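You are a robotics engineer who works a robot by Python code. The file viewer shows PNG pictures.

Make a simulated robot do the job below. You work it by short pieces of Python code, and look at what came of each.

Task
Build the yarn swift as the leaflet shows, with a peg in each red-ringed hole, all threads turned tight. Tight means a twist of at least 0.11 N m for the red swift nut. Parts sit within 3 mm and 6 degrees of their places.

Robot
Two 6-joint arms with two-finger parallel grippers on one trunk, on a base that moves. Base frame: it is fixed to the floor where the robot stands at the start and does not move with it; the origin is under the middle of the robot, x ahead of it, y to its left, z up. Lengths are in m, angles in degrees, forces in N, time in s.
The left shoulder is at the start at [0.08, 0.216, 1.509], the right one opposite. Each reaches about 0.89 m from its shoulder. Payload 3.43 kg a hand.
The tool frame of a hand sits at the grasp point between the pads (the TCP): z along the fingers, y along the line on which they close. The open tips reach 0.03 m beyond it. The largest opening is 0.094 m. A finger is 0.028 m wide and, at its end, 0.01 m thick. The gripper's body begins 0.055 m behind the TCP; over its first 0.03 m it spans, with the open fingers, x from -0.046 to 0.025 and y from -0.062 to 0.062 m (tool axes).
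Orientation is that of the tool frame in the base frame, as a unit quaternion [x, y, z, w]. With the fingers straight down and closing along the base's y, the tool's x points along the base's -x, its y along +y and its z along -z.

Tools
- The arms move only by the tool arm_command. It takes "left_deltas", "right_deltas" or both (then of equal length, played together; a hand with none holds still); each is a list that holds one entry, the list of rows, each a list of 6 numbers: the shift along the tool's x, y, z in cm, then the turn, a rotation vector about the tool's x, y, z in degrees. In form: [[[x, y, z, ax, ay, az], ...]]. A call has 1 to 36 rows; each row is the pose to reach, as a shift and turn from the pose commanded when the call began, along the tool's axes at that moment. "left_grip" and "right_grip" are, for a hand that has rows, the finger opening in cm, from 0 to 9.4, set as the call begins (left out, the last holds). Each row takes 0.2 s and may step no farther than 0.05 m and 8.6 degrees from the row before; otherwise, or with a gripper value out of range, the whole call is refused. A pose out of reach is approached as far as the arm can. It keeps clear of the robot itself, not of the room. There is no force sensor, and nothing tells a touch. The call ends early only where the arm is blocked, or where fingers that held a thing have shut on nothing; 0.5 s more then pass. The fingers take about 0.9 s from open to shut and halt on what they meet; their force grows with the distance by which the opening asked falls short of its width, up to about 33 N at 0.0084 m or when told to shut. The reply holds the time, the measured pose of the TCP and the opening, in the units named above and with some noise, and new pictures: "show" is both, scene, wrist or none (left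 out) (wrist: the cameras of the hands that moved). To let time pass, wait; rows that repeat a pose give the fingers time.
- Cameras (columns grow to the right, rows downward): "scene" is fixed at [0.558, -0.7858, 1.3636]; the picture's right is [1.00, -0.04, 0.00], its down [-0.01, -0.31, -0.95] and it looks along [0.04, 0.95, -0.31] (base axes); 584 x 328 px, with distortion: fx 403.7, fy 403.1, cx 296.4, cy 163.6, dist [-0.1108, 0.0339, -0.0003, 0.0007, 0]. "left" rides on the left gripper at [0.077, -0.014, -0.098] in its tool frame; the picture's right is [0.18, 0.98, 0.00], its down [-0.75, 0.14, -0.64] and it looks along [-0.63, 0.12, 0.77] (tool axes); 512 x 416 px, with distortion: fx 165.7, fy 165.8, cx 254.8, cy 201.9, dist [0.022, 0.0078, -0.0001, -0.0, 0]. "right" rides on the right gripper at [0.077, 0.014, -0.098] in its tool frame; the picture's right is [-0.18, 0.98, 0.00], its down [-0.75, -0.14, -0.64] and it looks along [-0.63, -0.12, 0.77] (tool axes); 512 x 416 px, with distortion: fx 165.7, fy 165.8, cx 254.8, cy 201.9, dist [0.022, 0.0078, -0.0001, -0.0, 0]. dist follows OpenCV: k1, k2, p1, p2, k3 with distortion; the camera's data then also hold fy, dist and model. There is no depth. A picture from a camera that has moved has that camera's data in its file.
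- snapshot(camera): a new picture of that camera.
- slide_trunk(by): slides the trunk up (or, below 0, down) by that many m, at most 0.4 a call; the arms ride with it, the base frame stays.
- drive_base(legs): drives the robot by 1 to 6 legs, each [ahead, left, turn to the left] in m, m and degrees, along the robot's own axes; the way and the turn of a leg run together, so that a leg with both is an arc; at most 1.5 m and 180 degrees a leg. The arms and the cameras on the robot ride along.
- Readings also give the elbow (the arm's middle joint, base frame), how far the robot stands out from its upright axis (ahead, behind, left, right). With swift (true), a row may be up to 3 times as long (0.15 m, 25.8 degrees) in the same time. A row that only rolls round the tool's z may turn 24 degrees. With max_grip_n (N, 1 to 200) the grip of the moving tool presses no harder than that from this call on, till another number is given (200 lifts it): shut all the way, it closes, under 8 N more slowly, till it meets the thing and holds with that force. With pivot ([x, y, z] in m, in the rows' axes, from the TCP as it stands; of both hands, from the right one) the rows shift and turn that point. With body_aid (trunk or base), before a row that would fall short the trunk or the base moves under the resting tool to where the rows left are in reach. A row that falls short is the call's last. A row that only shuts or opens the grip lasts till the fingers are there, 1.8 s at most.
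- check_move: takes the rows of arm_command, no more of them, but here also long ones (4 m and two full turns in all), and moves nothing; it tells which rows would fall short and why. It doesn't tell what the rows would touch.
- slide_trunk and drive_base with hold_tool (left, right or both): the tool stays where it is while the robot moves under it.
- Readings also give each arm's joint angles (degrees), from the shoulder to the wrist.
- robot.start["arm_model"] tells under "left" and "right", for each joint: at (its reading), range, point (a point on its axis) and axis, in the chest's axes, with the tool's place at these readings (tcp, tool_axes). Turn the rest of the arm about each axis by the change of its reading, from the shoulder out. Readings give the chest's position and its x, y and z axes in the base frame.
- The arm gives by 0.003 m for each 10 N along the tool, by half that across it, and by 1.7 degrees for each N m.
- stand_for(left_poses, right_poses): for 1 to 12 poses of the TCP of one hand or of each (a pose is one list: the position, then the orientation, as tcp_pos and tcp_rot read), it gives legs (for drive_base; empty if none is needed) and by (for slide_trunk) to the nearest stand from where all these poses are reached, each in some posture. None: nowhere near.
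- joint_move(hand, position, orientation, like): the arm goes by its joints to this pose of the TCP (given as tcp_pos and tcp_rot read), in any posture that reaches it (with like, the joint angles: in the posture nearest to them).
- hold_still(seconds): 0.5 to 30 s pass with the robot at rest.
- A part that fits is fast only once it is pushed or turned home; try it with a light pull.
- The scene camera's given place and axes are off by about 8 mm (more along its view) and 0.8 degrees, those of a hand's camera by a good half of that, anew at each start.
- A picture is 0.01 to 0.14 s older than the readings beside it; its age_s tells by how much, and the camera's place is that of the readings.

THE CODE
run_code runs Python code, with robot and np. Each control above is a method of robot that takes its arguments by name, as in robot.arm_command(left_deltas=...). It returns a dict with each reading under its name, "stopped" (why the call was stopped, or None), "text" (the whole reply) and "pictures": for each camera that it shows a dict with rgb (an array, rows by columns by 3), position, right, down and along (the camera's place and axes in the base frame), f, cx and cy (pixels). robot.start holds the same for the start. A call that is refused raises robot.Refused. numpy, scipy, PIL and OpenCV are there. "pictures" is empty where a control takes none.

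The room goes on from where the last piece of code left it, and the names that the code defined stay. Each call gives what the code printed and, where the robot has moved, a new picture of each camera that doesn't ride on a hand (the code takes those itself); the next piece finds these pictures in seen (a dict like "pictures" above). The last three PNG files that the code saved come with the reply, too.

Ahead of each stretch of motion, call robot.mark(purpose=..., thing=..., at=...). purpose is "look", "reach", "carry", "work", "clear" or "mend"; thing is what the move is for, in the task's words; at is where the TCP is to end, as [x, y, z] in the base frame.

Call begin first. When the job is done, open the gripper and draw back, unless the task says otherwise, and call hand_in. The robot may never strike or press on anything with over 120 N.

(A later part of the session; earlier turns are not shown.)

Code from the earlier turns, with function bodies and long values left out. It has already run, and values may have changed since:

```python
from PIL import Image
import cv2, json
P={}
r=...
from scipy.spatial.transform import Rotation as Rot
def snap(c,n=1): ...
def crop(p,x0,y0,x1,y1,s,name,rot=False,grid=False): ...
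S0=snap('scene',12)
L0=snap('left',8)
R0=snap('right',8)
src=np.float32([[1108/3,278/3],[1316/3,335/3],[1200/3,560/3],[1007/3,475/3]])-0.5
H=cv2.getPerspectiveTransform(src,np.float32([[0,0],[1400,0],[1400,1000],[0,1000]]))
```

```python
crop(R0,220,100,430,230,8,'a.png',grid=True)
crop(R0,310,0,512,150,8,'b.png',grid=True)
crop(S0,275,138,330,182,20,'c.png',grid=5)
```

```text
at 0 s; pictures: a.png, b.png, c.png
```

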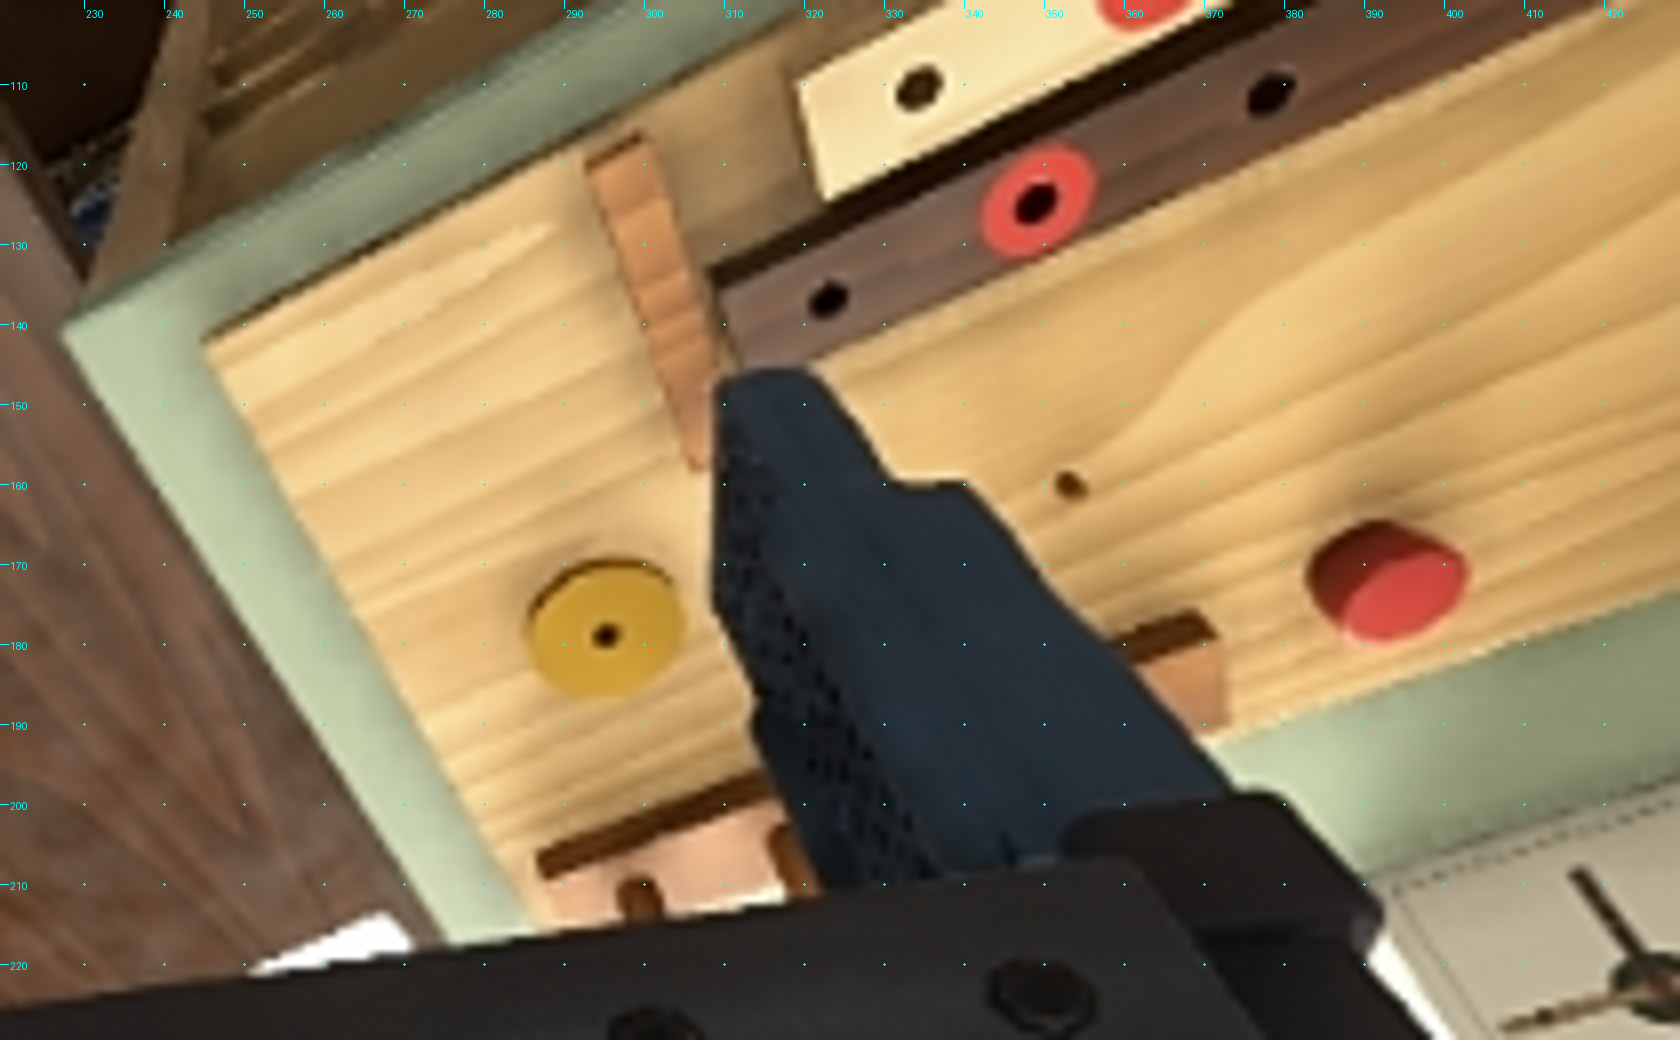

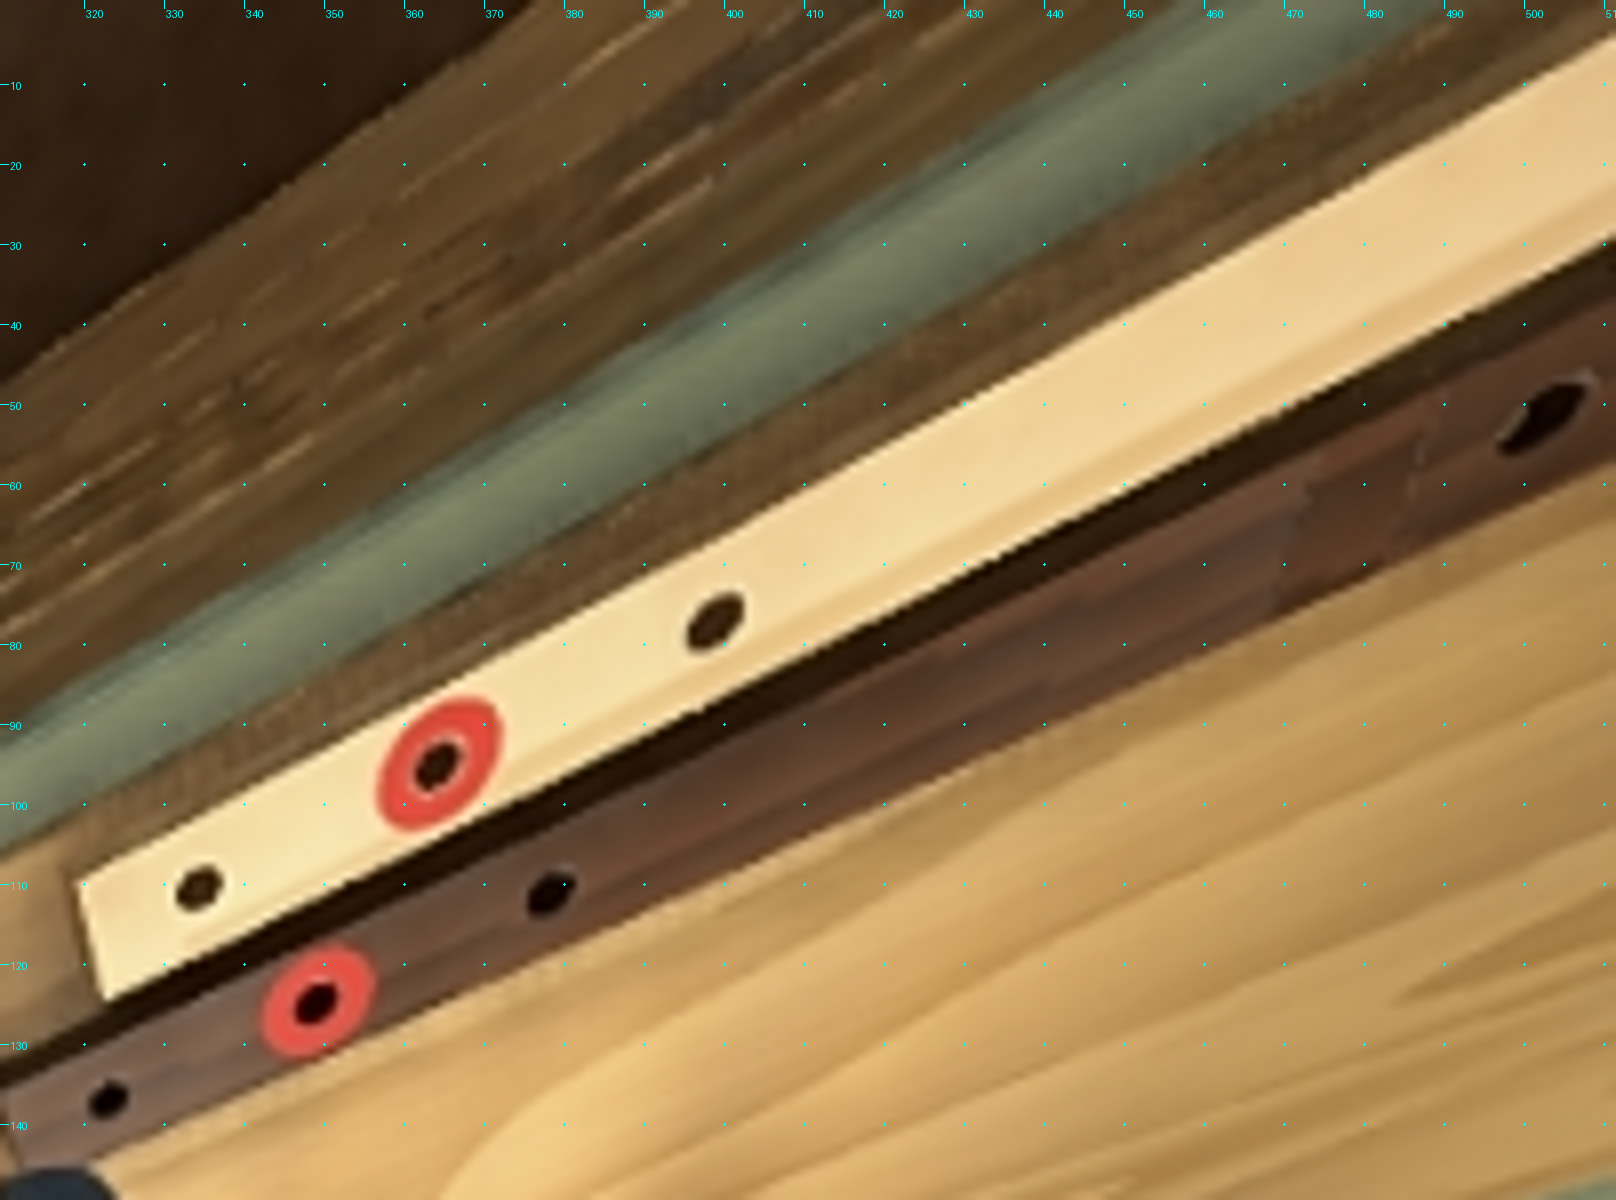

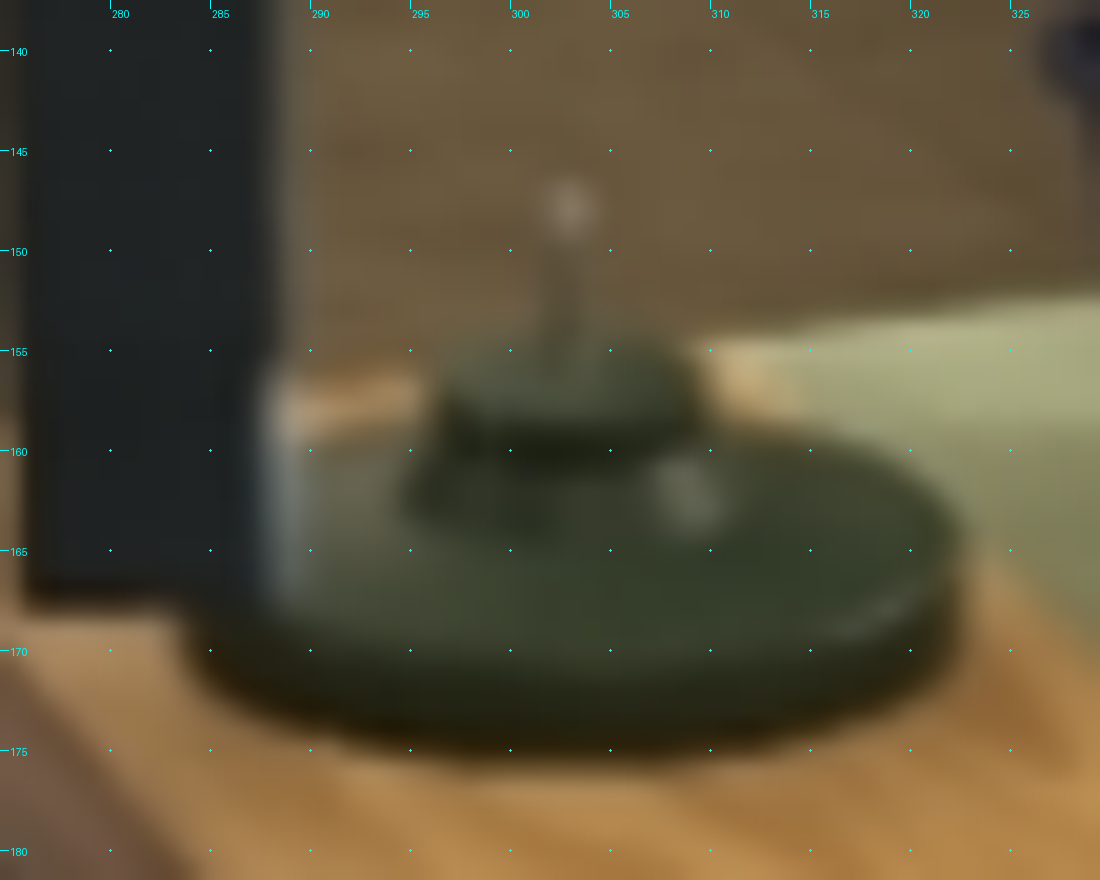

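```python
from scipy.optimize import least_squares
np.set_printoptions(precision=4,suppress=True,linewidth=160)
CAL={'scene':np.zeros(6),'left':np.zeros(6),'right':np.zeros(6)}
S0['cam']='scene';L0['cam']='left';R0['cam']='right'
def campose(p,cal=None):
    c=(cal or CAL)[p['cam']]
    Rm=np.array([p['right'],p['down'],p['along']]).T
    u,_,vt=np.linalg.svd(Rm);Rm=u@vt
    return p['position']+Rm@c[:3], Rm@Rot.from_rotvec(c[3:]).as_matrix()
def proj(p,X,cal=None):
    o,Rm=campose(p,cal); X=np.asarray(X,float)
    q=(X-o)@Rm; x=q[...,0]/q[...,2]; y=q[...,1]/q[...,2]
    k1,k2,p1,p2,k3=p['dist']; r2=x*x+y*y; d=1+k1*r2+k2*r2**2+k3*r2**3
    xd=x*d+2*p1*x*y+p2*(r2+2*x*x); yd=y*d+p1*(r2+2*y*y)+2*p2*x*y
    return np.stack([p['f']*xd+p['cx'],p['fy']*yd+p['cy']],-1)
def ray(p,uv,cal=None):
    o,Rm=campose(p,cal)
    K=np.array([[p['f'],0,p['cx']],[0,p['fy'],p['cy']],[0,0,1]])
    n=cv2.undistortPointsIter(np.array(uv,float).reshape(-1,1,2),K,np.array(p['dist'],float),None,None,(3,100,1e-9)).reshape(-1,2)
    d=np.c_[n,np.ones(len(n))]@Rm.T; d/=np.linalg.norm(d,axis=1)[:,None]
    return o,(d[0] if np.ndim(uv)==1 else d)
def onz(p,uv,z):
    o,d=ray(p,uv); return o+d*((z-o[2])/d[...,2])[...,None]
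def tri(obs):
    A=np.zeros((3,3));b=np.zeros(3)
    for p,uv in obs:
        o,d=ray(p,uv);M=np.eye(3)-np.outer(d,d);A+=M;b+=M@o
    X=np.linalg.solve(A,b)
    s=least_squares(lambda X:np.concatenate([proj(p,X)-uv for p,uv in obs]),X)
    return s.x,s.fun
PIC={'S0':S0,'L0':L0,'R0':R0}
OBS={'S0':dict(Lm3=(293.1,219.0),Lm2=(287.4,210.5),Lm1=(282.1,203.1),Lp1=(257.4,167.9),Dm3=(310.9,221.0),Dm2=(304.5,212.9),Dm1=(298.5,205.4),Dc=(282.9,185.6),Dp1=(270.5,169.5),Dp2=(266.6,164.4),W=(352.0,234.3),N=(347.3,192.9),bc1=(310.2,262.2),peg1=(395.9,192.8),peg2=(384.4,185.3)),
'L0':dict(Lm3=(96.5,171.2),Lm2=(128.0,168.5),Lm1=(159.7,166.0),Dm3=(97.2,193.3),Dm2=(125.5,191.3),Dc=(243.0,181.2),W=(88.3,224.7),Lp1=(371.5,145.0),Dp1=(341.0,173.2),Dp2=(377.0,169.8),peg1=(70.5,304.5),peg2=(99.5,301.8)),
'R0':dict(Lm3=(334.4,110.5),Dm3=(323,137),Dm2=(349,124.9),Dm1=(378.3,111.3),W=(295.1,178.9),N=(395.3,173.8),Lm2=(364.1,95.3),Lm1=(398.9,77.3),Dc=(502.4,51.6),bc1=(244.7,143.2))}
def BA(OBS,verbose=True,extra=None):
    names=sorted({n for o in OBS.values() for n in o})
    names=[n for n in names if sum(n in o for o in OBS.values())>1]
    X0=[tri([(PIC[k],np.array(o[n])) for k,o in OBS.items() if n in o])[0] for n in names]
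    sig=np.r_[[.006,.006,.01],[.01]*3,[.003]*3,[.006]*3,[.003]*3,[.006]*3]
    def f(v):
        cal={'scene':v[:6],'left':v[6:12],'right':v[12:18]}
        X=dict(zip(names,v[18:].reshape(-1,3)));res=[v[:18]/sig]
        for k,o in OBS.items():
            ns=[n for n in o if n in X]
            if ns: res.append(((proj(PIC[k],[X[n] for n in ns],cal)-np.array([o[n] for n in ns]))/0.3).ravel())
        if extra: res.append(np.array(extra(X,cal)))
        return np.concatenate(res)
    s=least_squares(f,np.r_[CAL['scene'],CAL['left'],CAL['right'],np.ravel(X0)],loss='soft_l1',f_scale=2,x_scale=0.001)
    v=s.x;cal={'scene':v[:6],'left':v[6:12],'right':v[12:18]};X=dict(zip(names,v[18:].reshape(-1,3)))
    sd=np.sqrt(np.diag(np.linalg.inv(s.jac.T@s.jac)))
    if verbose:
        for i,c in enumerate(cal): print(c,cal[c][:3]*1e3,np.degrees(cal[c][3:]),'sd',sd[6*i:6*i+3]*1e3,np.degrees(sd[6*i+3:6*i+6]))
        for i,n in enumerate(names): print(n,X[n],'sd',(sd[18+3*i:21+3*i]*1e3).round(1),{k:tuple((proj(PIC[k],X[n],cal)-o[n]).round(1).tolist()) for k,o in OBS.items() if n in o})
    return cal,X
for n in ['Lm3','Dc','W','N']: print(n,tri([(PIC[k],np.array(o[n])) for k,o in OBS.items() if n in o]))
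def flat(X,cal):
    z=np.array([X[n][2] for n in X if n[0] in 'LD' and n[1] in 'mpc' and n!='Lc']);return (z-z.mean())/0.0004
cal,X=BA(OBS,extra=flat)
```

```text
Lm3 (array([0.5781, 0.1765, 0.875 ]), array([-5.19  ,  5.6153, -1.0067, -0.0638,  3.9102,  4.4441]))
Dc (array([0.5497, 0.3915, 0.8795]), array([-5.7119,  6.7813, -1.2413, -1.2917,  3.0309,  4.5232]))
W (array([0.7245, 0.103 , 0.8663]), array([-4.9305,  5.4943, -0.4012,  1.3623,  3.0181,  4.9782]))
N (array([0.7442, 0.3241, 0.8822]), array([-5.4003,  6.0519,  1.9263,  5.8589]))
scene [-3.0194 -2.4658 -0.8553] [-1.5166 -0.4514 -0.1934] sd [4.2996 4.4798 8.198 ] [0.1955 0.2096 0.3517]
left [ 0.1247 -1.1586 -0.6334] [ 0.577  -0.1558 -0.167 ] sd [2.7695 2.5613 2.4203] [0.3922 0.2628 0.2067]
right [0.3351 1.3231 1.5881] [-1.1045 -0.1946  0.0539] sd [2.4683 2.5124 2.3882] [0.4022 0.2641 0.2157]
Dc [0.5548 0.393  0.8674] sd [3.1 3.  3.3] {'S0': (0.1, 0.1), 'L0': (0.2, -0.1), 'R0': (-0.1, -0.0)}
Dm1 [0.5983 0.2484 0.8672] sd [3.1 2.5 3.3] {'S0': (0.0, 0.0), 'R0': (0.0, -0.0)}
Dm2 [0.6124 0.2006 0.8673] sd [3.1 2.4 3.3] {'S0': (-0.1, 0.1), 'L0': (0.0, -0.1), 'R0': (0.0, 0.1)}
Dm3 [0.6265 0.1534 0.867 ] sd [3.1 2.4 3.3] {'S0': (-0.1, 0.1), 'L0': (-0.1, 0.2), 'R0': (0.2, 0.0)}
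Dp1 [0.5122 0.5417 0.8672] sd [3.1 4.3 3.3] {'S0': (0.1, -0.1), 'L0': (-0.0, -0.1)}
Dp2 [0.497  0.5921 0.8673] sd [3.2 4.9 3.3] {'S0': (0.2, 0.2), 'L0': (0.0, -0.1)}
Lm1 [0.552  0.2648 0.8673] sd [2.9 2.4 3.2] {'S0': (0.1, 0.1), 'L0': (0.1, -0.0), 'R0': (-0.1, -0.0)}
Lm2 [0.5662 0.2169 0.8671] sd [2.9 2.4 3.2] {'S0': (-0.0, 0.1), 'L0': (-0.0, 0.2), 'R0': (0.0, -0.1)}
Lm3 [0.5804 0.1695 0.8669] sd [2.9 2.4 3.3] {'S0': (-0.1, -0.4), 'L0': (-0.0, 0.1), 'R0': (-0.1, -0.0)}
Lp1 [0.4642 0.5601 0.8671] sd [3.  4.5 3.3] {'S0': (-0.2, -0.1), 'L0': (-0.0, 0.1)}
N [0.7488 0.3256 0.8688] sd [4.  3.3 3.9] {'S0': (-0.2, 0.2), 'R0': (0.1, 0.2)}
W [0.726  0.0956 0.8578] sd [3.7 2.6 3.6] {'S0': (-0.1, 0.2), 'L0': (-0.0, 0.0), 'R0': (0.1, 0.2)}
bc1 [ 0.6145 -0.0111  0.8499] sd [3.2 2.9 3.5] {'S0': (0.1, -0.1), 'R0': (-0.0, -0.1)}
peg1 [0.8309 0.1045 0.9663] sd [4.1 2.8 3.3] {'S0': (0.0, -0.0), 'L0': (-0.0, -0.0)}
peg2 [0.8153 0.157  0.9653] sd [4.  2.7 3.3] {'S0': (0.1, -0.3), 'L0': (-0.0, -0.2)}
at 0 s; pictures: none, as the robot has not moved
```

```python
CAL.update(cal)
zb=0.849
print('Lp2',onz(L0,(414.3,140.2),.8672),'Lp3',onz(L0,(461.7,134.7),.8672),'Dp3',onz(L0,(415.3,166.5),.8672))
print('Lc',onz(L0,(259,153.7),.858),(X['Lm1']+X['Lp1'])/2)
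print('light corners',onz(L0,[(72.2,163.2),(88.3,181.5),(246.8,147.3),(249.2,167),(269.3,145),(271.2,165.5),(499.5,117.8),(477.5,144)],.8672))
print('base left',onz(L0,[(387,213),(360,197.5),(380,230),(378,202)],.866))
print('base scene',onz(S0,[(322.7,165),(303,171),(283.5,165.5)],.866))
for z in [.89,.9,.91,.92,.93]: print(z,onz(S0,(302.9,147.0),z),onz(S0,(302.6,156.3),z))
print('pegs',onz(S0,[(395.9,192.8),(384.4,185.3),(374.0,178.3),(364.5,172)],.9655))
print('pin',tri([(S0,np.array((336,213.5))),(R0,np.array((352.5,159.5)))]),tri([(S0,np.array((336,211))),(R0,np.array((354,161)))]))
print('washer',onz(R0,[(285.3,178.9),(305,178.9),(295.1,170.8),(295.1,186.8)],.858))
print('nut',onz(S0,[(342,193),(352.5,193)],.869))
print('leaflet',onz(S0,[(335.3,158.5),(395,194)],.842))
def topview(p,z,x0,x1,y0,y1,res,name=None):
    xs=np.arange(x1,x0,-res);ys=np.arange(y1,y0,-res)
    G=np.stack(np.broadcast_arrays(xs[:,None],ys[None,:],z),-1)
    uv=proj(p,G).astype(np.float32)
    im=cv2.remap(p['rgb'],uv[...,0],uv[...,1],cv2.INTER_CUBIC)
    if name: Image.fromarray(im).save(name)
    return im
Image.fromarray(np.vstack([topview(p,.849,.35,1.1,-.1,.9,.001) for p in (S0,)])).save('a.png')
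Image.fromarray(np.vstack([topview(p,.867,.4,.85,-.05,.8,.0007) for p in (L0,R0)])).save('b.png')
```

```text
Lp2 [0.4489 0.6111 0.8672] Lp3 [0.4338 0.6628 0.8672] Dp3 [0.4826 0.6431 0.8672]
Lc [0.5083 0.4101 0.858 ] [0.5081 0.4125 0.8672]
light corners [[0.5724 0.142  0.8672]
 [0.6029 0.15   0.8672]
 [0.4984 0.3903 0.8672]
 [0.5281 0.3986 0.8672]
 [0.4893 0.4208 0.8672]
 [0.5194 0.4312 0.8672]
 [0.4115 0.6845 0.8672]
 [0.4411 0.6933 0.8672]]
base left [[0.5758 0.6692 0.866 ]
 [0.5514 0.5994 0.866 ]
 [0.6212 0.6877 0.866 ]
 [0.5549 0.636  0.866 ]]
base scene [[0.6996 0.5841 0.866 ]
 [0.6251 0.5255 0.866 ]
 [0.5576 0.5837 0.866 ]]
0.89 [0.635  0.7277 0.89  ] [0.6281 0.614  0.89  ]
0.9 [0.6333 0.6959 0.9   ] [0.6265 0.5846 0.9   ]
0.91 [0.6316 0.6641 0.91  ] [0.625  0.5552 0.91  ]
0.92 [0.6299 0.6323 0.92  ] [0.6235 0.5258 0.92  ]
0.93 [0.6282 0.6005 0.93  ] [0.6219 0.4964 0.93  ]
pegs [[0.8314 0.1062 0.9655]
 [0.8143 0.1544 0.9655]
 [0.7979 0.2032 0.9655]
 [0.7815 0.2508 0.9655]]
pin (array([0.7033, 0.2322, 0.8476]), array([-0.1172,  0.0923,  0.0411,  0.1186])) (array([0.7031, 0.2321, 0.8556]), array([-0.0992,  0.0798,  0.0345,  0.1   ]))
washer [[0.7206 0.0707 0.858 ]
 [0.73   0.1198 0.858 ]
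 [0.7015 0.0959 0.858 ]
 [0.7502 0.0945 0.858 ]]
nut [[0.7332 0.3263 0.869 ]
 [0.7651 0.3251 0.869 ]]
leaflet [[0.764  0.7236 0.842 ]
 [0.9112 0.3719 0.842 ]]
at 0 s; pictures: a.png, b.png
```

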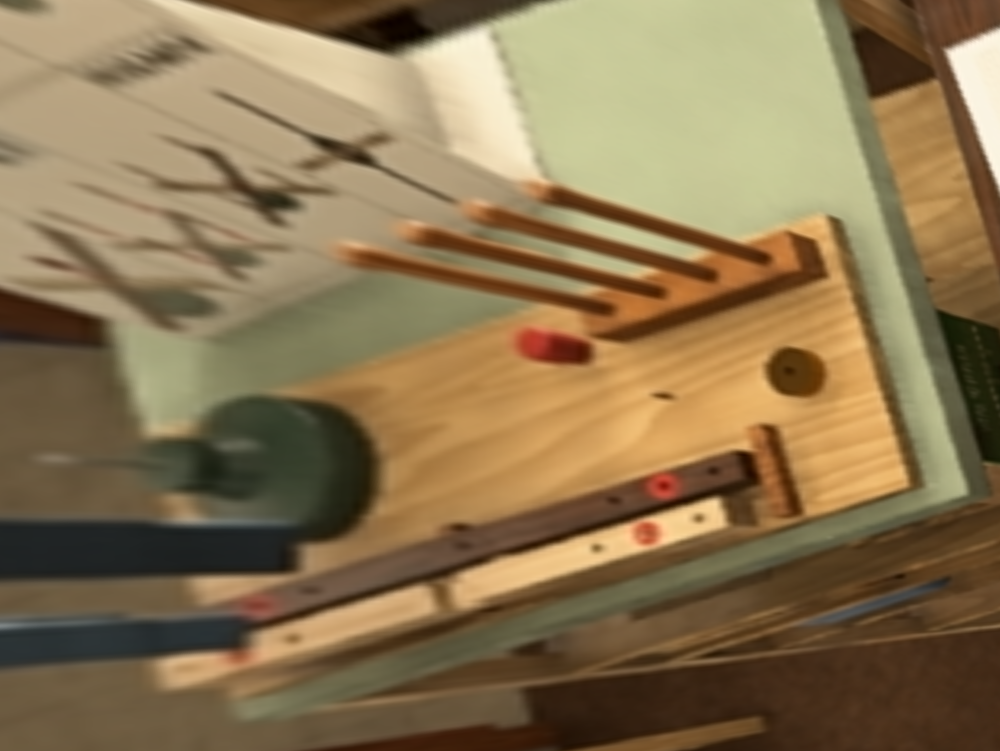

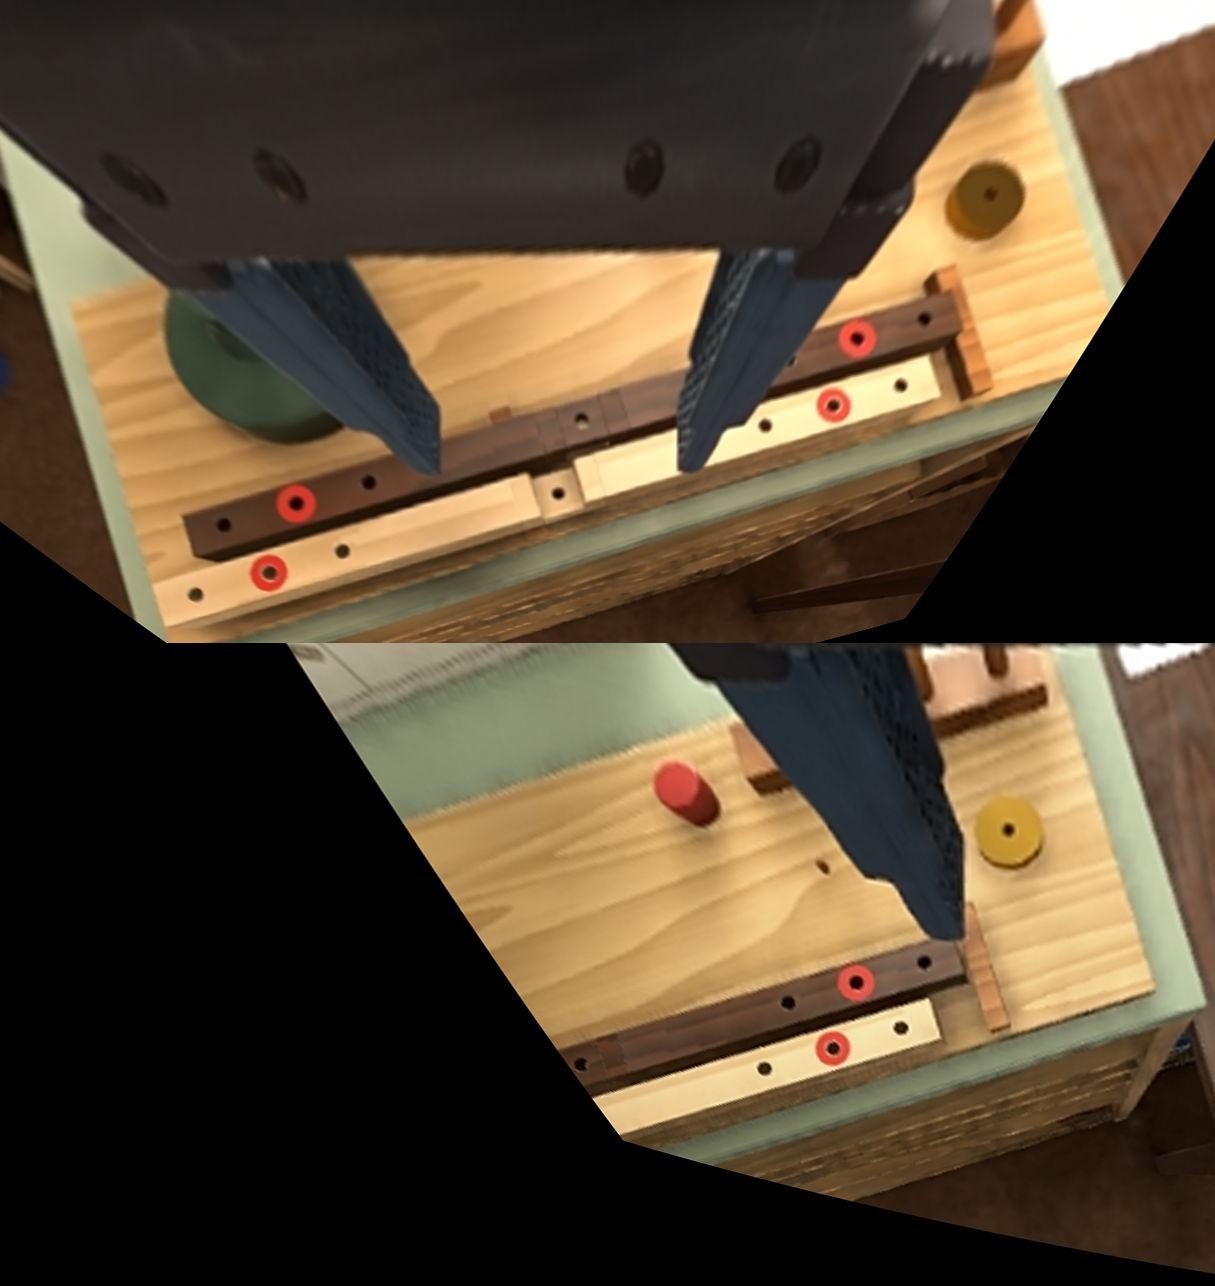

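```python
OBS['L0'].update(Lp2=(414.3,140.2),Lp3=(461.7,134.7),Dp3=(415.3,166.5))
OBS['S0'].update(pin0=(336,213.5));OBS['R0'].update(pin0=(352.5,159.5))
def BA(OBS,verbose=True,extra=None,init={}):
    names=sorted({n for o in OBS.values() for n in o})
    names=[n for n in names if sum(n in o for o in OBS.values())>1 or n in init]
    X0=[init[n] if n in init else tri([(PIC[k],np.array(o[n])) for k,o in OBS.items() if n in o])[0] for n in names]
    sig=np.r_[[.006,.006,.01],[.014]*3,[.003]*3,[.009]*3,[.003]*3,[.009]*3]
    def f(v):
        cal={'scene':v[:6],'left':v[6:12],'right':v[12:18]}
        X=dict(zip(names,v[18:].reshape(-1,3)));res=[v[:18]/sig]
        for k,o in OBS.items():
            ns=[n for n in o if n in X]
            if ns: res.append(((proj(PIC[k],[X[n] for n in ns],cal)-np.array([o[n] for n in ns]))/0.3).ravel())
        if extra: res.append(np.array(extra(X,cal)))
        return np.concatenate(res)
    s=least_squares(f,np.r_[CAL['scene'],CAL['left'],CAL['right'],np.ravel(X0)],loss='soft_l1',f_scale=2,x_scale=0.001)
    v=s.x;cal={'scene':v[:6],'left':v[6:12],'right':v[12:18]};X=dict(zip(names,v[18:].reshape(-1,3)))
    sd=np.sqrt(np.diag(np.linalg.inv(s.jac.T@s.jac)))
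    if verbose:
        for i,c in enumerate(cal): print(c,cal[c][:3]*1e3,np.degrees(cal[c][3:]),'sd',sd[6*i:6*i+3]*1e3,np.degrees(sd[6*i+3:6*i+6]))
        for i,n in enumerate(names): print(n,X[n],'sd',(sd[18+3*i:21+3*i]*1e3).round(1),{k:tuple((proj(PIC[k],X[n],cal)-o[n]).round(1).tolist()) for k,o in OBS.items() if n in o})
    return cal,X
def bars(X,cal):
    r=[]
    for b in 'LD':
        c=(X[b+'m2']+X[b+'p2'])/2
        r+=list((X[b+'m1']+X[b+'p1'])/2-c)+list((X[b+'m3']+X[b+'p3'])/2-c)
        r+=list((X[b+'m1']+X[b+'m3'])/2-X[b+'m2'])+list((X[b+'p1']+X[b+'p3'])/2-X[b+'p2'])
        d=X[b+'p3']-X[b+'m3'];d=d/np.linalg.norm(d)
        r+=list(np.cross(d,X[b+'p1']-c))
    r+=list(X['Dc']-c)
    for i in '123': r.append(np.linalg.norm(X['Lp'+i]-X['Lm'+i])-np.linalg.norm(X['Dp'+i]-X['Dm'+i]))
    r.append((X['peg1'][2]-X['peg2'][2])/5); r.append((X['bc1'][2]-X['pin0'][2])/7)
    return np.array(r)/0.0002
init=dict(X);init.update(Lp2=np.array([0.4489,0.6111,0.8672]),Lp3=np.array([0.4338,0.6628,0.8672]),Dp3=np.array([0.4826,0.6431,0.8672]))
cal,X=BA(OBS,extra=bars,init=init)
for b in 'LD':
    d=X[b+'p2']-X[b+'m2'];print(b,(X[b+'p2']+X[b+'m2'])/2,[np.linalg.norm(X[b+'p'+i]-X[b+'m'+i])/2 for i in '123'],np.degrees(np.arctan2(d[1],d[0])),np.degrees(np.arcsin(d[2]/np.linalg.norm(d))))
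```

```text
scene [ 0.9384  5.009  -0.3955] [-0.9178 -0.7105  0.467 ] sd [4.6503 4.9234 8.1655] [0.2338 0.246  0.4647]
left [-0.8345 -1.1551 -0.0856] [0.2941 0.0168 0.1912] sd [2.8128 2.5867 2.4112] [0.4304 0.29   0.2958]
right [ 1.5076  1.3686 -1.1905] [-0.8142 -0.042   0.3914] sd [2.5853 2.4721 2.3138] [0.4218 0.3102 0.2729]
Dc [0.5522 0.3931 0.8751] sd [3.1 3.  3.4] {'S0': (0.0, -0.1), 'L0': (0.1, 0.3), 'R0': (-0.1, -0.0)}
Dm1 [0.5955 0.2512 0.8714] sd [3.1 2.7 3.3] {'S0': (-0.0, -0.1), 'R0': (-0.0, -0.1)}
Dm2 [0.6098 0.2039 0.8702] sd [3.1 2.7 3.3] {'S0': (-0.1, 0.1), 'L0': (0.0, -0.1), 'R0': (0.0, 0.0)}
Dm3 [0.6242 0.1567 0.8689] sd [3.2 2.7 3.3] {'S0': (-0.1, 0.2), 'L0': (-0.1, 0.1), 'R0': (0.0, 0.0)}
Dp1 [0.5091 0.5349 0.8789] sd [3.3 3.8 3.6] {'S0': (-0.1, -0.1), 'L0': (0.0, -0.1)}
Dp2 [0.4947 0.5822 0.8802] sd [3.4 4.1 3.8] {'S0': (0.1, 0.2), 'L0': (-0.0, 0.1)}
Dp3 [0.4804 0.6294 0.8814] sd [3.5 4.4 3.9] {'L0': (0.1, -0.1)}
Lm1 [0.5496 0.2677 0.872 ] sd [3.  2.7 3.2] {'S0': (0.1, 0.0), 'L0': (-0.1, -0.1), 'R0': (0.0, -0.0)}
Lm2 [0.5639 0.2204 0.8705] sd [3.  2.7 3.2] {'S0': (0.1, 0.2), 'L0': (-0.0, 0.1), 'R0': (0.1, -0.0)}
Lm3 [0.5782 0.1732 0.8691] sd [3.  2.7 3.2] {'S0': (0.0, -0.2), 'L0': (0.1, -0.1), 'R0': (-0.1, 0.1)}
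Lp1 [0.463  0.5514 0.8804] sd [3.3 3.8 3.6] {'S0': (-0.0, -0.2), 'L0': (0.0, 0.0)}
Lp2 [0.4485 0.5986 0.8818] sd [3.4 4.2 3.7] {'L0': (-0.0, 0.0)}
Lp3 [0.4342 0.6458 0.8833] sd [3.5 4.5 3.9] {'L0': (-0.0, -0.1)}
N [0.7463 0.3283 0.8721] sd [3.9 3.6 3.9] {'S0': (-0.1, 0.1), 'R0': (0.0, 0.1)}
W [0.7233 0.0985 0.8589] sd [3.6 2.9 3.7] {'S0': (-0.1, 0.0), 'L0': (0.0, 0.0), 'R0': (0.0, 0.1)}
bc1 [ 0.6117 -0.0077  0.8504] sd [3.3 3.2 3.5] {'S0': (0.1, -0.0), 'R0': (-0.0, -0.1)}
peg1 [0.8289 0.1049 0.9662] sd [3.9 3.1 3.6] {'S0': (-0.0, 0.1), 'L0': (0.0, 0.0)}
peg2 [0.8133 0.1574 0.9658] sd [3.9 3.  3.5] {'S0': (0.1, -0.2), 'L0': (-0.0, -0.1)}
pin0 [0.7007 0.2353 0.8503] sd [3.7 3.1 3.6] {'S0': (-0.0, 0.0), 'R0': (0.0, 0.0)}
L [0.5062 0.4095 0.8762] [np.float64(0.14835248201569973), np.float64(0.19775756525729657), np.float64(0.24712821088289244)] 106.9652277411017 1.6394559010442349
D [0.5523 0.3931 0.8752] [np.float64(0.1483568193905797), np.float64(0.19775748248245872), np.float64(0.24711825807037685)] 106.93071075555102 1.444948082579343
at 0 s; pictures: none, as the robot has not moved
```

```python
OBS['R0'].update(f1=(427.2,222.9),f2=(439.1,238.8),f3=(416.6,208.5),f4=(457.1,261.9),f5=(469.6,329.4),f6=(456.4,285.6),f7=(474.8,260.2))
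OBS['S0'].update(f1=(392.2,171.1),f2=(398.5,159.5),f3=(385.8,182.5),f4=(406.7,143.7),f5=(438.3,111.5),f6=(419.7,133.0),f7=(401.9,140.7))
CAL.update(cal)
cal,X=BA(OBS,extra=bars,init=X);CAL.update(cal)
TH=np.radians(17);U=np.array([np.cos(TH),np.sin(TH),0]);V=np.array([-np.sin(TH),np.cos(TH),0]);Z=np.array([0,0,1.])
def uv_(P): P=np.asarray(P);return np.stack([P@U,P@V,P[...,2]],-1)
F=np.array([X['f%d'%i] for i in range(1,8)]);c=F.mean(0);n=np.linalg.svd(F-c)[2][2];print(uv_(F),uv_(n))
for q in [(368.5,92),(335,159),(438.3,111.5)]:
    o,d=ray(S0,q);print('corner',uv_(o+d*((c-o)@n)/(d@n)))
print('floor edge R',onz(R0,[(u,0) for u in range(0,512,64)],0))
print('floor edge L',onz(L0,[(u,0) for u in range(0,512,64)],0))
print('table',uv_(onz(S0,[(237,164),(306.5,279),(518.5,230)],.841)),uv_(onz(R0,(227.3,141.3),.841)))
print('base',uv_(onz(S0,[(322.7,165),(303,171),(283.5,165.5)],.868)),uv_(onz(L0,[(387,213),(360,197.5),(380,230),(378,202)],.868)))
ps=np.array([robot.snapshot(camera='right')['pictures']['right']['position'] for i in range(8)]);print(ps.mean(0),ps.std(0))
```

```text
scene [-0.8113  6.8288 -0.1398] [-0.8487 -0.6749  0.2321] sd [4.4917 4.9532 8.2081] [0.2355 0.2429 0.4134]
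left [-0.9017 -1.9872 -0.2627] [ 0.2647 -0.0152  0.135 ] sd [2.8194 2.66   2.4034] [0.4216 0.2889 0.2873]
right [ 2.0193  2.8307 -1.0272] [-0.5782 -0.1534  0.247 ] sd [2.625  2.4455 2.2983] [0.3695 0.3019 0.25  ]
Dc [0.5517 0.3927 0.8748] sd [3.1 3.  3.4] {'S0': (0.1, -0.1), 'L0': (0.1, 0.3), 'R0': (-0.0, -0.1)}
Dm1 [0.5951 0.2508 0.8712] sd [3.1 2.7 3.3] {'S0': (-0.0, -0.1), 'R0': (0.0, -0.1)}
Dm2 [0.6094 0.2035 0.87  ] sd [3.1 2.7 3.3] {'S0': (-0.1, 0.1), 'L0': (0.0, -0.1), 'R0': (-0.0, 0.0)}
Dm3 [0.6238 0.1563 0.8688] sd [3.2 2.8 3.4] {'S0': (-0.0, 0.2), 'L0': (-0.1, 0.1), 'R0': (0.0, 0.0)}
Dp1 [0.5085 0.5346 0.8784] sd [3.3 3.8 3.7] {'S0': (-0.1, -0.1), 'L0': (0.0, -0.1)}
Dp2 [0.494  0.5818 0.8796] sd [3.4 4.1 3.8] {'S0': (0.1, 0.3), 'L0': (-0.1, 0.1)}
Dp3 [0.4797 0.6291 0.8808] sd [3.5 4.4 3.9] {'L0': (0.1, -0.1)}
Lm1 [0.5491 0.2673 0.8717] sd [3.  2.7 3.3] {'S0': (0.1, -0.0), 'L0': (-0.1, -0.1), 'R0': (-0.0, -0.0)}
Lm2 [0.5635 0.22   0.8703] sd [3.  2.7 3.3] {'S0': (0.1, 0.1), 'L0': (-0.0, 0.1), 'R0': (0.1, -0.1)}
Lm3 [0.5778 0.1728 0.8689] sd [3.  2.7 3.3] {'S0': (0.1, -0.3), 'L0': (0.1, -0.1), 'R0': (-0.1, 0.0)}
Lp1 [0.4623 0.551  0.8798] sd [3.3 3.9 3.6] {'S0': (0.0, -0.2), 'L0': (0.0, 0.0)}
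Lp2 [0.4479 0.5982 0.8812] sd [3.4 4.2 3.7] {'L0': (-0.0, 0.0)}
Lp3 [0.4335 0.6455 0.8826] sd [3.5 4.5 3.9] {'L0': (-0.0, -0.1)}
N [0.7451 0.3269 0.8725] sd [3.9 3.5 3.9] {'S0': (-0.2, 0.2), 'R0': (0.1, 0.2)}
W [0.7228 0.0982 0.859 ] sd [3.6 3.  3.7] {'S0': (-0.1, 0.1), 'L0': (-0.0, -0.0), 'R0': (0.1, 0.2)}
bc1 [ 0.6115 -0.0082  0.8503] sd [3.3 3.2 3.5] {'S0': (0.1, -0.1), 'R0': (-0.0, -0.1)}
f1 [0.9117 0.4419 0.8974] sd [5.1 4.6 4.6] {'S0': (-0.1, 0.1), 'R0': (0.0, 0.1)}
f2 [0.9325 0.4498 0.9356] sd [5.2 4.7 4.5] {'S0': (0.1, -0.1), 'R0': (-0.0, -0.1)}
f3 [0.8904 0.4335 0.8604] sd [5.  4.5 4.6] {'S0': (-0.1, 0.2), 'R0': (0.1, 0.2)}
f4 [0.9588 0.4596 0.9866] sd [5.4 4.8 4.4] {'S0': (0.0, -0.2), 'R0': (-0.0, -0.1)}
f5 [1.0419 0.4274 1.0994] sd [6.1 4.7 4.5] {'S0': (-0.0, 0.0), 'R0': (0.0, 0.0)}
f6 [0.9927 0.4408 1.0275] sd [5.7 4.7 4.4] {'S0': (0.0, -0.2), 'R0': (-0.0, -0.1)}
f7 [0.9505 0.4877 0.9887] sd [5.4 5.  4.4] {'S0': (0.0, -0.1), 'R0': (-0.0, -0.0)}
peg1 [0.828  0.105  0.9665] sd [3.9 3.1 3.6] {'S0': (-0.0, 0.1), 'L0': (0.0, 0.0)}
peg2 [0.8123 0.1575 0.9661] sd [3.8 3.  3.5] {'S0': (0.1, -0.2), 'L0': (-0.0, -0.1)}
pin0 [0.6999 0.2347 0.8504] sd [3.6 3.1 3.6] {'S0': (-0.1, 0.1), 'R0': (0.0, 0.1)}
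[[1.001  0.1561 0.8974]
 [1.0233 0.1575 0.9356]
 [0.9782 0.1543 0.8604]
 [1.0513 0.1592 0.9866]
 [1.1213 0.1041 1.0994]
 [1.0782 0.1313 1.0275]
 [1.0516 0.1885 0.9887]] [ 0.8627  0.0551 -0.5027]
corner [1.0959 0.5115 1.1003]
corner [0.9463 0.4907 0.8412]
corner [1.1215 0.1043 1.0995]
floor edge R [[ 0.125  -1.0455  0.    ]
 [ 0.1539 -0.7776  0.    ]
 [ 0.1915 -0.4973  0.    ]
 [ 0.2375 -0.2091  0.    ]
 [ 0.2908  0.0824  0.    ]
 [ 0.3502  0.3725  0.    ]
 [ 0.4152  0.6567  0.    ]
 [ 0.485   0.9301  0.    ]]
floor edge L [[ 0.4552 -0.6408  0.    ]
 [ 0.3914 -0.4076  0.    ]
 [ 0.3307 -0.1608  0.    ]
 [ 0.2743  0.0959  0.    ]
 [ 0.2229  0.3581  0.    ]
 [ 0.1771  0.6216  0.    ]
 [ 0.1378  0.8822  0.    ]
 [ 0.1061  1.1356  0.    ]]
table [[ 0.5626  0.5675  0.841 ]
 [ 0.5564 -0.2319  0.841 ]
 [ 1.1643 -0.2295  0.841 ]] [ 0.5633 -0.2217  0.841 ]
base [[0.8423 0.3699 0.868 ]
 [0.7531 0.3349 0.868 ]
 [0.7061 0.4142 0.868 ]] [[0.7474 0.4708 0.868 ]
 [0.7031 0.411  0.868 ]
 [0.7965 0.4753 0.868 ]
 [0.7174 0.4451 0.868 ]]
[0.4751 0.0393 1.216 ] [0. 0. 0.]
at 0 s; pictures: none, as the robot has not moved
```

```python
AM=robot.start['arm_model']
def B(u,v,z): return u*U+v*V+z*Z
RD=np.diag([-1.,1,-1])
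def ori(yaw,tilt=0):  # yaw in base frame; tilt>0: fingers point forward
    return Rot.from_euler('z',yaw,degrees=True).as_matrix()@Rot.from_euler('y',-tilt,degrees=True).as_matrix()@RD
def pose7(p,Rm): return [float(x) for x in list(p)+list(Rot.from_matrix(Rm).as_quat())]
def FK(h,q,full=False):
    m=AM[h];Rm=np.eye(3);t=np.zeros(3);pts=[]
    for i in range(7):
        a=np.array(m['axis'][i]);p=np.array(m['point'][i]);pts.append(Rm@p+t)
        if i==2: continue
        Ri=Rot.from_rotvec(a/np.linalg.norm(a)*np.radians(q[i]-m['at'][i])).as_matrix()
        t=t+Rm@(p-Ri@p);Rm=Rm@Ri
    out=(Rm@np.array(m['tcp'])+t,Rm@np.array(m['tool_axes']).T)
    return out+(np.array(pts),) if full else out
def IK(h,p,Rm,chest,q0=None):
    cp,cR=chest;p=cR.T@(p-cp);Rm=cR.T@Rm;m=AM[h];idx=[0,1,3,4,5,6];rg=np.array(m['range'])[idx]
    q0=np.array(m['at'] if q0 is None else q0,float)
    def f(v):
        q=np.zeros(7);q[idx]=v;a,b=FK(h,q);return np.r_[(a-p)*1000,Rot.from_matrix(b@Rm.T).as_rotvec()*200]
    s=least_squares(f,np.clip(q0[idx],rg[:,0]+.1,rg[:,1]-.1),bounds=(rg[:,0],rg[:,1]));q=np.zeros(7);q[idx]=s.x
    return q,np.linalg.norm(s.fun)
poses=[(B(.72,-.117,.882),ori(0)),(B(.774,.40,.97),ori(30)),(B(.774,.40,.92),ori(30)),(B(.604,.244,.89),ori(107)),(B(.81,.096,.885),ori(17)),(B(.823,-.142,.93),ori(-10,25)),(B(.823,-.142,1.03),ori(-10,25)),(B(.923,.534,1.02),ori(40,25)),(B(.625,.266,.98),ori(17,25))]
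for k in ['right_poses','left_poses']:
    r=robot.stand_for(**{k:[pose7(*p) for p in poses]});print(k,r['text'])
poses2=poses[:5]+[(B(.823,-.142,.95),ori(-10,0)),(B(.923,.534,1.03),ori(40,0))]
for k in ['right_poses','left_poses']:
    r=robot.stand_for(**{k:[pose7(*p) for p in poses2]});print(k,r['text'])
print('desk',tri([(S0,np.array((441,286))),(R0,np.array((267.5,213.5)))]))
for z in [.75,.85,.9]: print(onz(R0,(181,56),z))
```

```text
right_poses legs: [[0.15, 0.375, 0.0], [0.0, 0.0, 30.0]]
by: -0.1
left_poses legs: None
by: None
right_poses legs: None
by: None
left_poses legs: None
by: None
desk (array([0.9296, 0.0039, 0.7608]), array([-0.1579,  0.1629,  0.1134,  0.3423]))
[ 0.4468 -0.1105  0.75  ]
[ 0.4532 -0.0781  0.85  ]
[ 0.4565 -0.062   0.9   ]
at 0 s; pictures: scene
```

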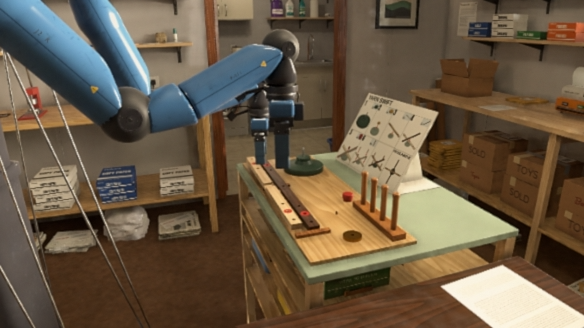

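```python
def chest_of(u,v,hd,dz): return (B(u,v,1.5085+dz),Rot.from_euler('z',hd,degrees=True).as_matrix())
pl={'wash':(B(.72,-.117,.882),ori(-20)),'washup':(B(.72,-.117,.99),ori(-20)),'sp_hi':(B(.774,.40,1.0),ori(30)),'sp':(B(.774,.40,.92),ori(30)),'bar':(B(.604,.244,.89),ori(107)),'barhi':(B(.604,.244,1.0),ori(107)),'nut':(B(.81,.096,.885),ori(17)),'peg1':(B(.823,-.142,.93),ori(-15,25)),'peg1hi':(B(.823,-.142,1.03),ori(-15,25)),'peg1v':(B(.823,-.142,.95),ori(-15,0)),'far':(B(.923,.534,.98),ori(50,25)),'farv':(B(.923,.534,1.0),ori(50,0)),'near':(B(.625,.266,1.04),ori(17,25)),'nearv':(B(.625,.266,1.04),ori(17,0))}
for st in [(.253,.315,30,-.1),(.253,.39,30,-.1),(.253,.39,30,-.15),(.255,.40,17,-.15)]:
    ch=chest_of(*st);print(st,'shoulder',uv_(ch[0]+ch[1]@np.array([.08,-.216,0])))
    for k,(p,Rm) in pl.items():
        q,e=IK('right',p,Rm,ch);print('  ',k,q.round(0),round(e,1))
```

```text
(0.253, 0.315, 30, -0.1) shoulder [0.3795 0.1225 1.4085]
   wash [  48.   10.    0.   92.   -0. -102.    2.] 0.0
   washup [  48.   12.    0.  108.   -0. -115.    2.] 18.4
   sp_hi [ -22.   24.    0.   93.    0. -115.   22.] 7.6
   sp [ -22.   21.    0.   83.    0. -104.   22.] 0.0
   bar [ -15.  -15.    0.  120.    0. -105.  -62.] 0.0
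   barhi [ -15.  -16.    0.  138.   -0. -115.  -62.] 29.9
   nut [  17.   12.    0.   89.   -0. -102.   -4.] 0.0
   peg1 [ 44.  13.   0.  94.  -1. -81.   1.] 0.0
   peg1hi [ 44.  17.   0. 106.  -1. -98.   1.] 0.0
   peg1v [  44.   28.    0.   78.   -0. -106.    1.] 0.0
   far [-25.  43.   0.  52.  -2. -71.   5.] 0.0
   farv [-24.  67.   0.  12.   0. -76.   4.] 19.9
   near [ -29.  -14.    0.  144.  -18. -110.   33.] 0.0
   nearv [ -17.  -12.    0.  140.   -0. -115.   30.] 52.9
(0.253, 0.39, 30, -0.1) shoulder [0.3795 0.1975 1.4085]
   wash [ 56.  18.   0.  81.  -0. -99.  -6.] 0.0
   washup [  56.   20.    0.   96.   -0. -115.   -6.] 7.5
   sp_hi [ -14.   16.    0.  103.   -0. -115.   14.] 18.5
   sp [ -14.   15.    0.   92.    0. -107.   14.] 0.0
   bar [   1.  -20.    0.  124.   -0. -104.  -78.] 0.0
   barhi [   1.  -20.    0.  141.   -0. -115.  -78.] 27.1
   nut [  26.   14.    0.   87.   -0. -101.  -13.] 0.0
   peg1 [ 51.  19.   0.  84.   3. -78.  -6.] 0.0
   peg1hi [ 51.  23.   0.  96.   3. -95.  -6.] 0.0
   peg1v [  50.   35.    0.   65.   -0. -100.   -5.] 0.0
   far [-19.  34.   0.  69.   1. -78.  -1.] 0.0
   farv [-19.  56.   0.  35.   0. -91.  -1.] 0.0
   near [ -11.  -20.    0.  147.  -11. -106.   19.] 14.4
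   nearv [  -3.  -17.    0.  144.   -0. -115.   16.] 50.7
(0.253, 0.39, 30, -0.15) shoulder [0.3795 0.1975 1.3585]
   wash [  56.   18.    0.   89.   -0. -108.   -6.] 0.0
   washup [  56.   20.    0.  103.   -0. -115.   -6.] 35.9
   sp_hi [ -14.   16.    0.  110.   -0. -115.   14.] 46.3
   sp [ -14.   17.    0.   98.   -0. -115.   14.] 1.1
   bar [   1.  -18.    0.  131.   -0. -113.  -78.] 0.0
   barhi [   1.  -20.    0.  147.   -0. -115.  -78.] 53.6
   nut [  26.   15.    0.   94.   -0. -110.  -13.] 0.0
   peg1 [ 51.  21.   0.  91.   3. -87.  -6.] 0.0
   peg1hi [  51.   27.    0.  100.    3. -102.   -5.] 0.0
   peg1v [  50.   37.    0.   72.   -0. -108.   -5.] 0.0
   far [-19.  36.   0.  75.   1. -86.  -1.] 0.0
   farv [ -19.   56.    0.   44.    0. -100.   -1.] 0.0
   near [ -13.  -11.    0.  147.  -14. -115.   18.] 44.9
   nearv [  -3.  -15.    0.  147.   -0. -115.   16.] 79.3
(0.255, 0.4, 17, -0.15) shoulder [0.335  0.184  1.3585]
   wash [  38.   23.    0.   83.   -0. -105.   -1.] 0.0
   washup [  38.   25.    0.   96.   -0. -115.   -1.] 28.4
   sp_hi [ -26.   25.    0.   97.   -0. -115.   13.] 33.8
   sp [ -26.   24.    0.   88.    0. -112.   13.] 0.0
   bar [ -13.  -10.    0.  125.   -0. -115.  -77.] 0.0
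   barhi [ -13.  -13.    0.  142.   -0. -115.  -77.] 57.6
   nut [  11.   22.    0.   85.   -0. -106.  -11.] 0.0
   peg1 [ 34.  25.   0.  84.   1. -84.  -2.] 0.0
   peg1hi [ 34.  31.   0.  94.   1. -99.  -2.] 0.0
   peg1v [  34.   42.    0.   62.   -0. -104.   -2.] 0.0
   far [-30.  45.   0.  59.   1. -79.  -3.] 0.0
   farv [-31.  71.   0.  12.   0. -81.  -2.] 12.4
   near [ -22.   -7.    0.  147.  -11. -115.   16.] 14.3
   nearv [ -16.   -9.    0.  144.   -0. -115.   16.] 80.1
at 0 s; pictures: none, as the robot has not moved
```

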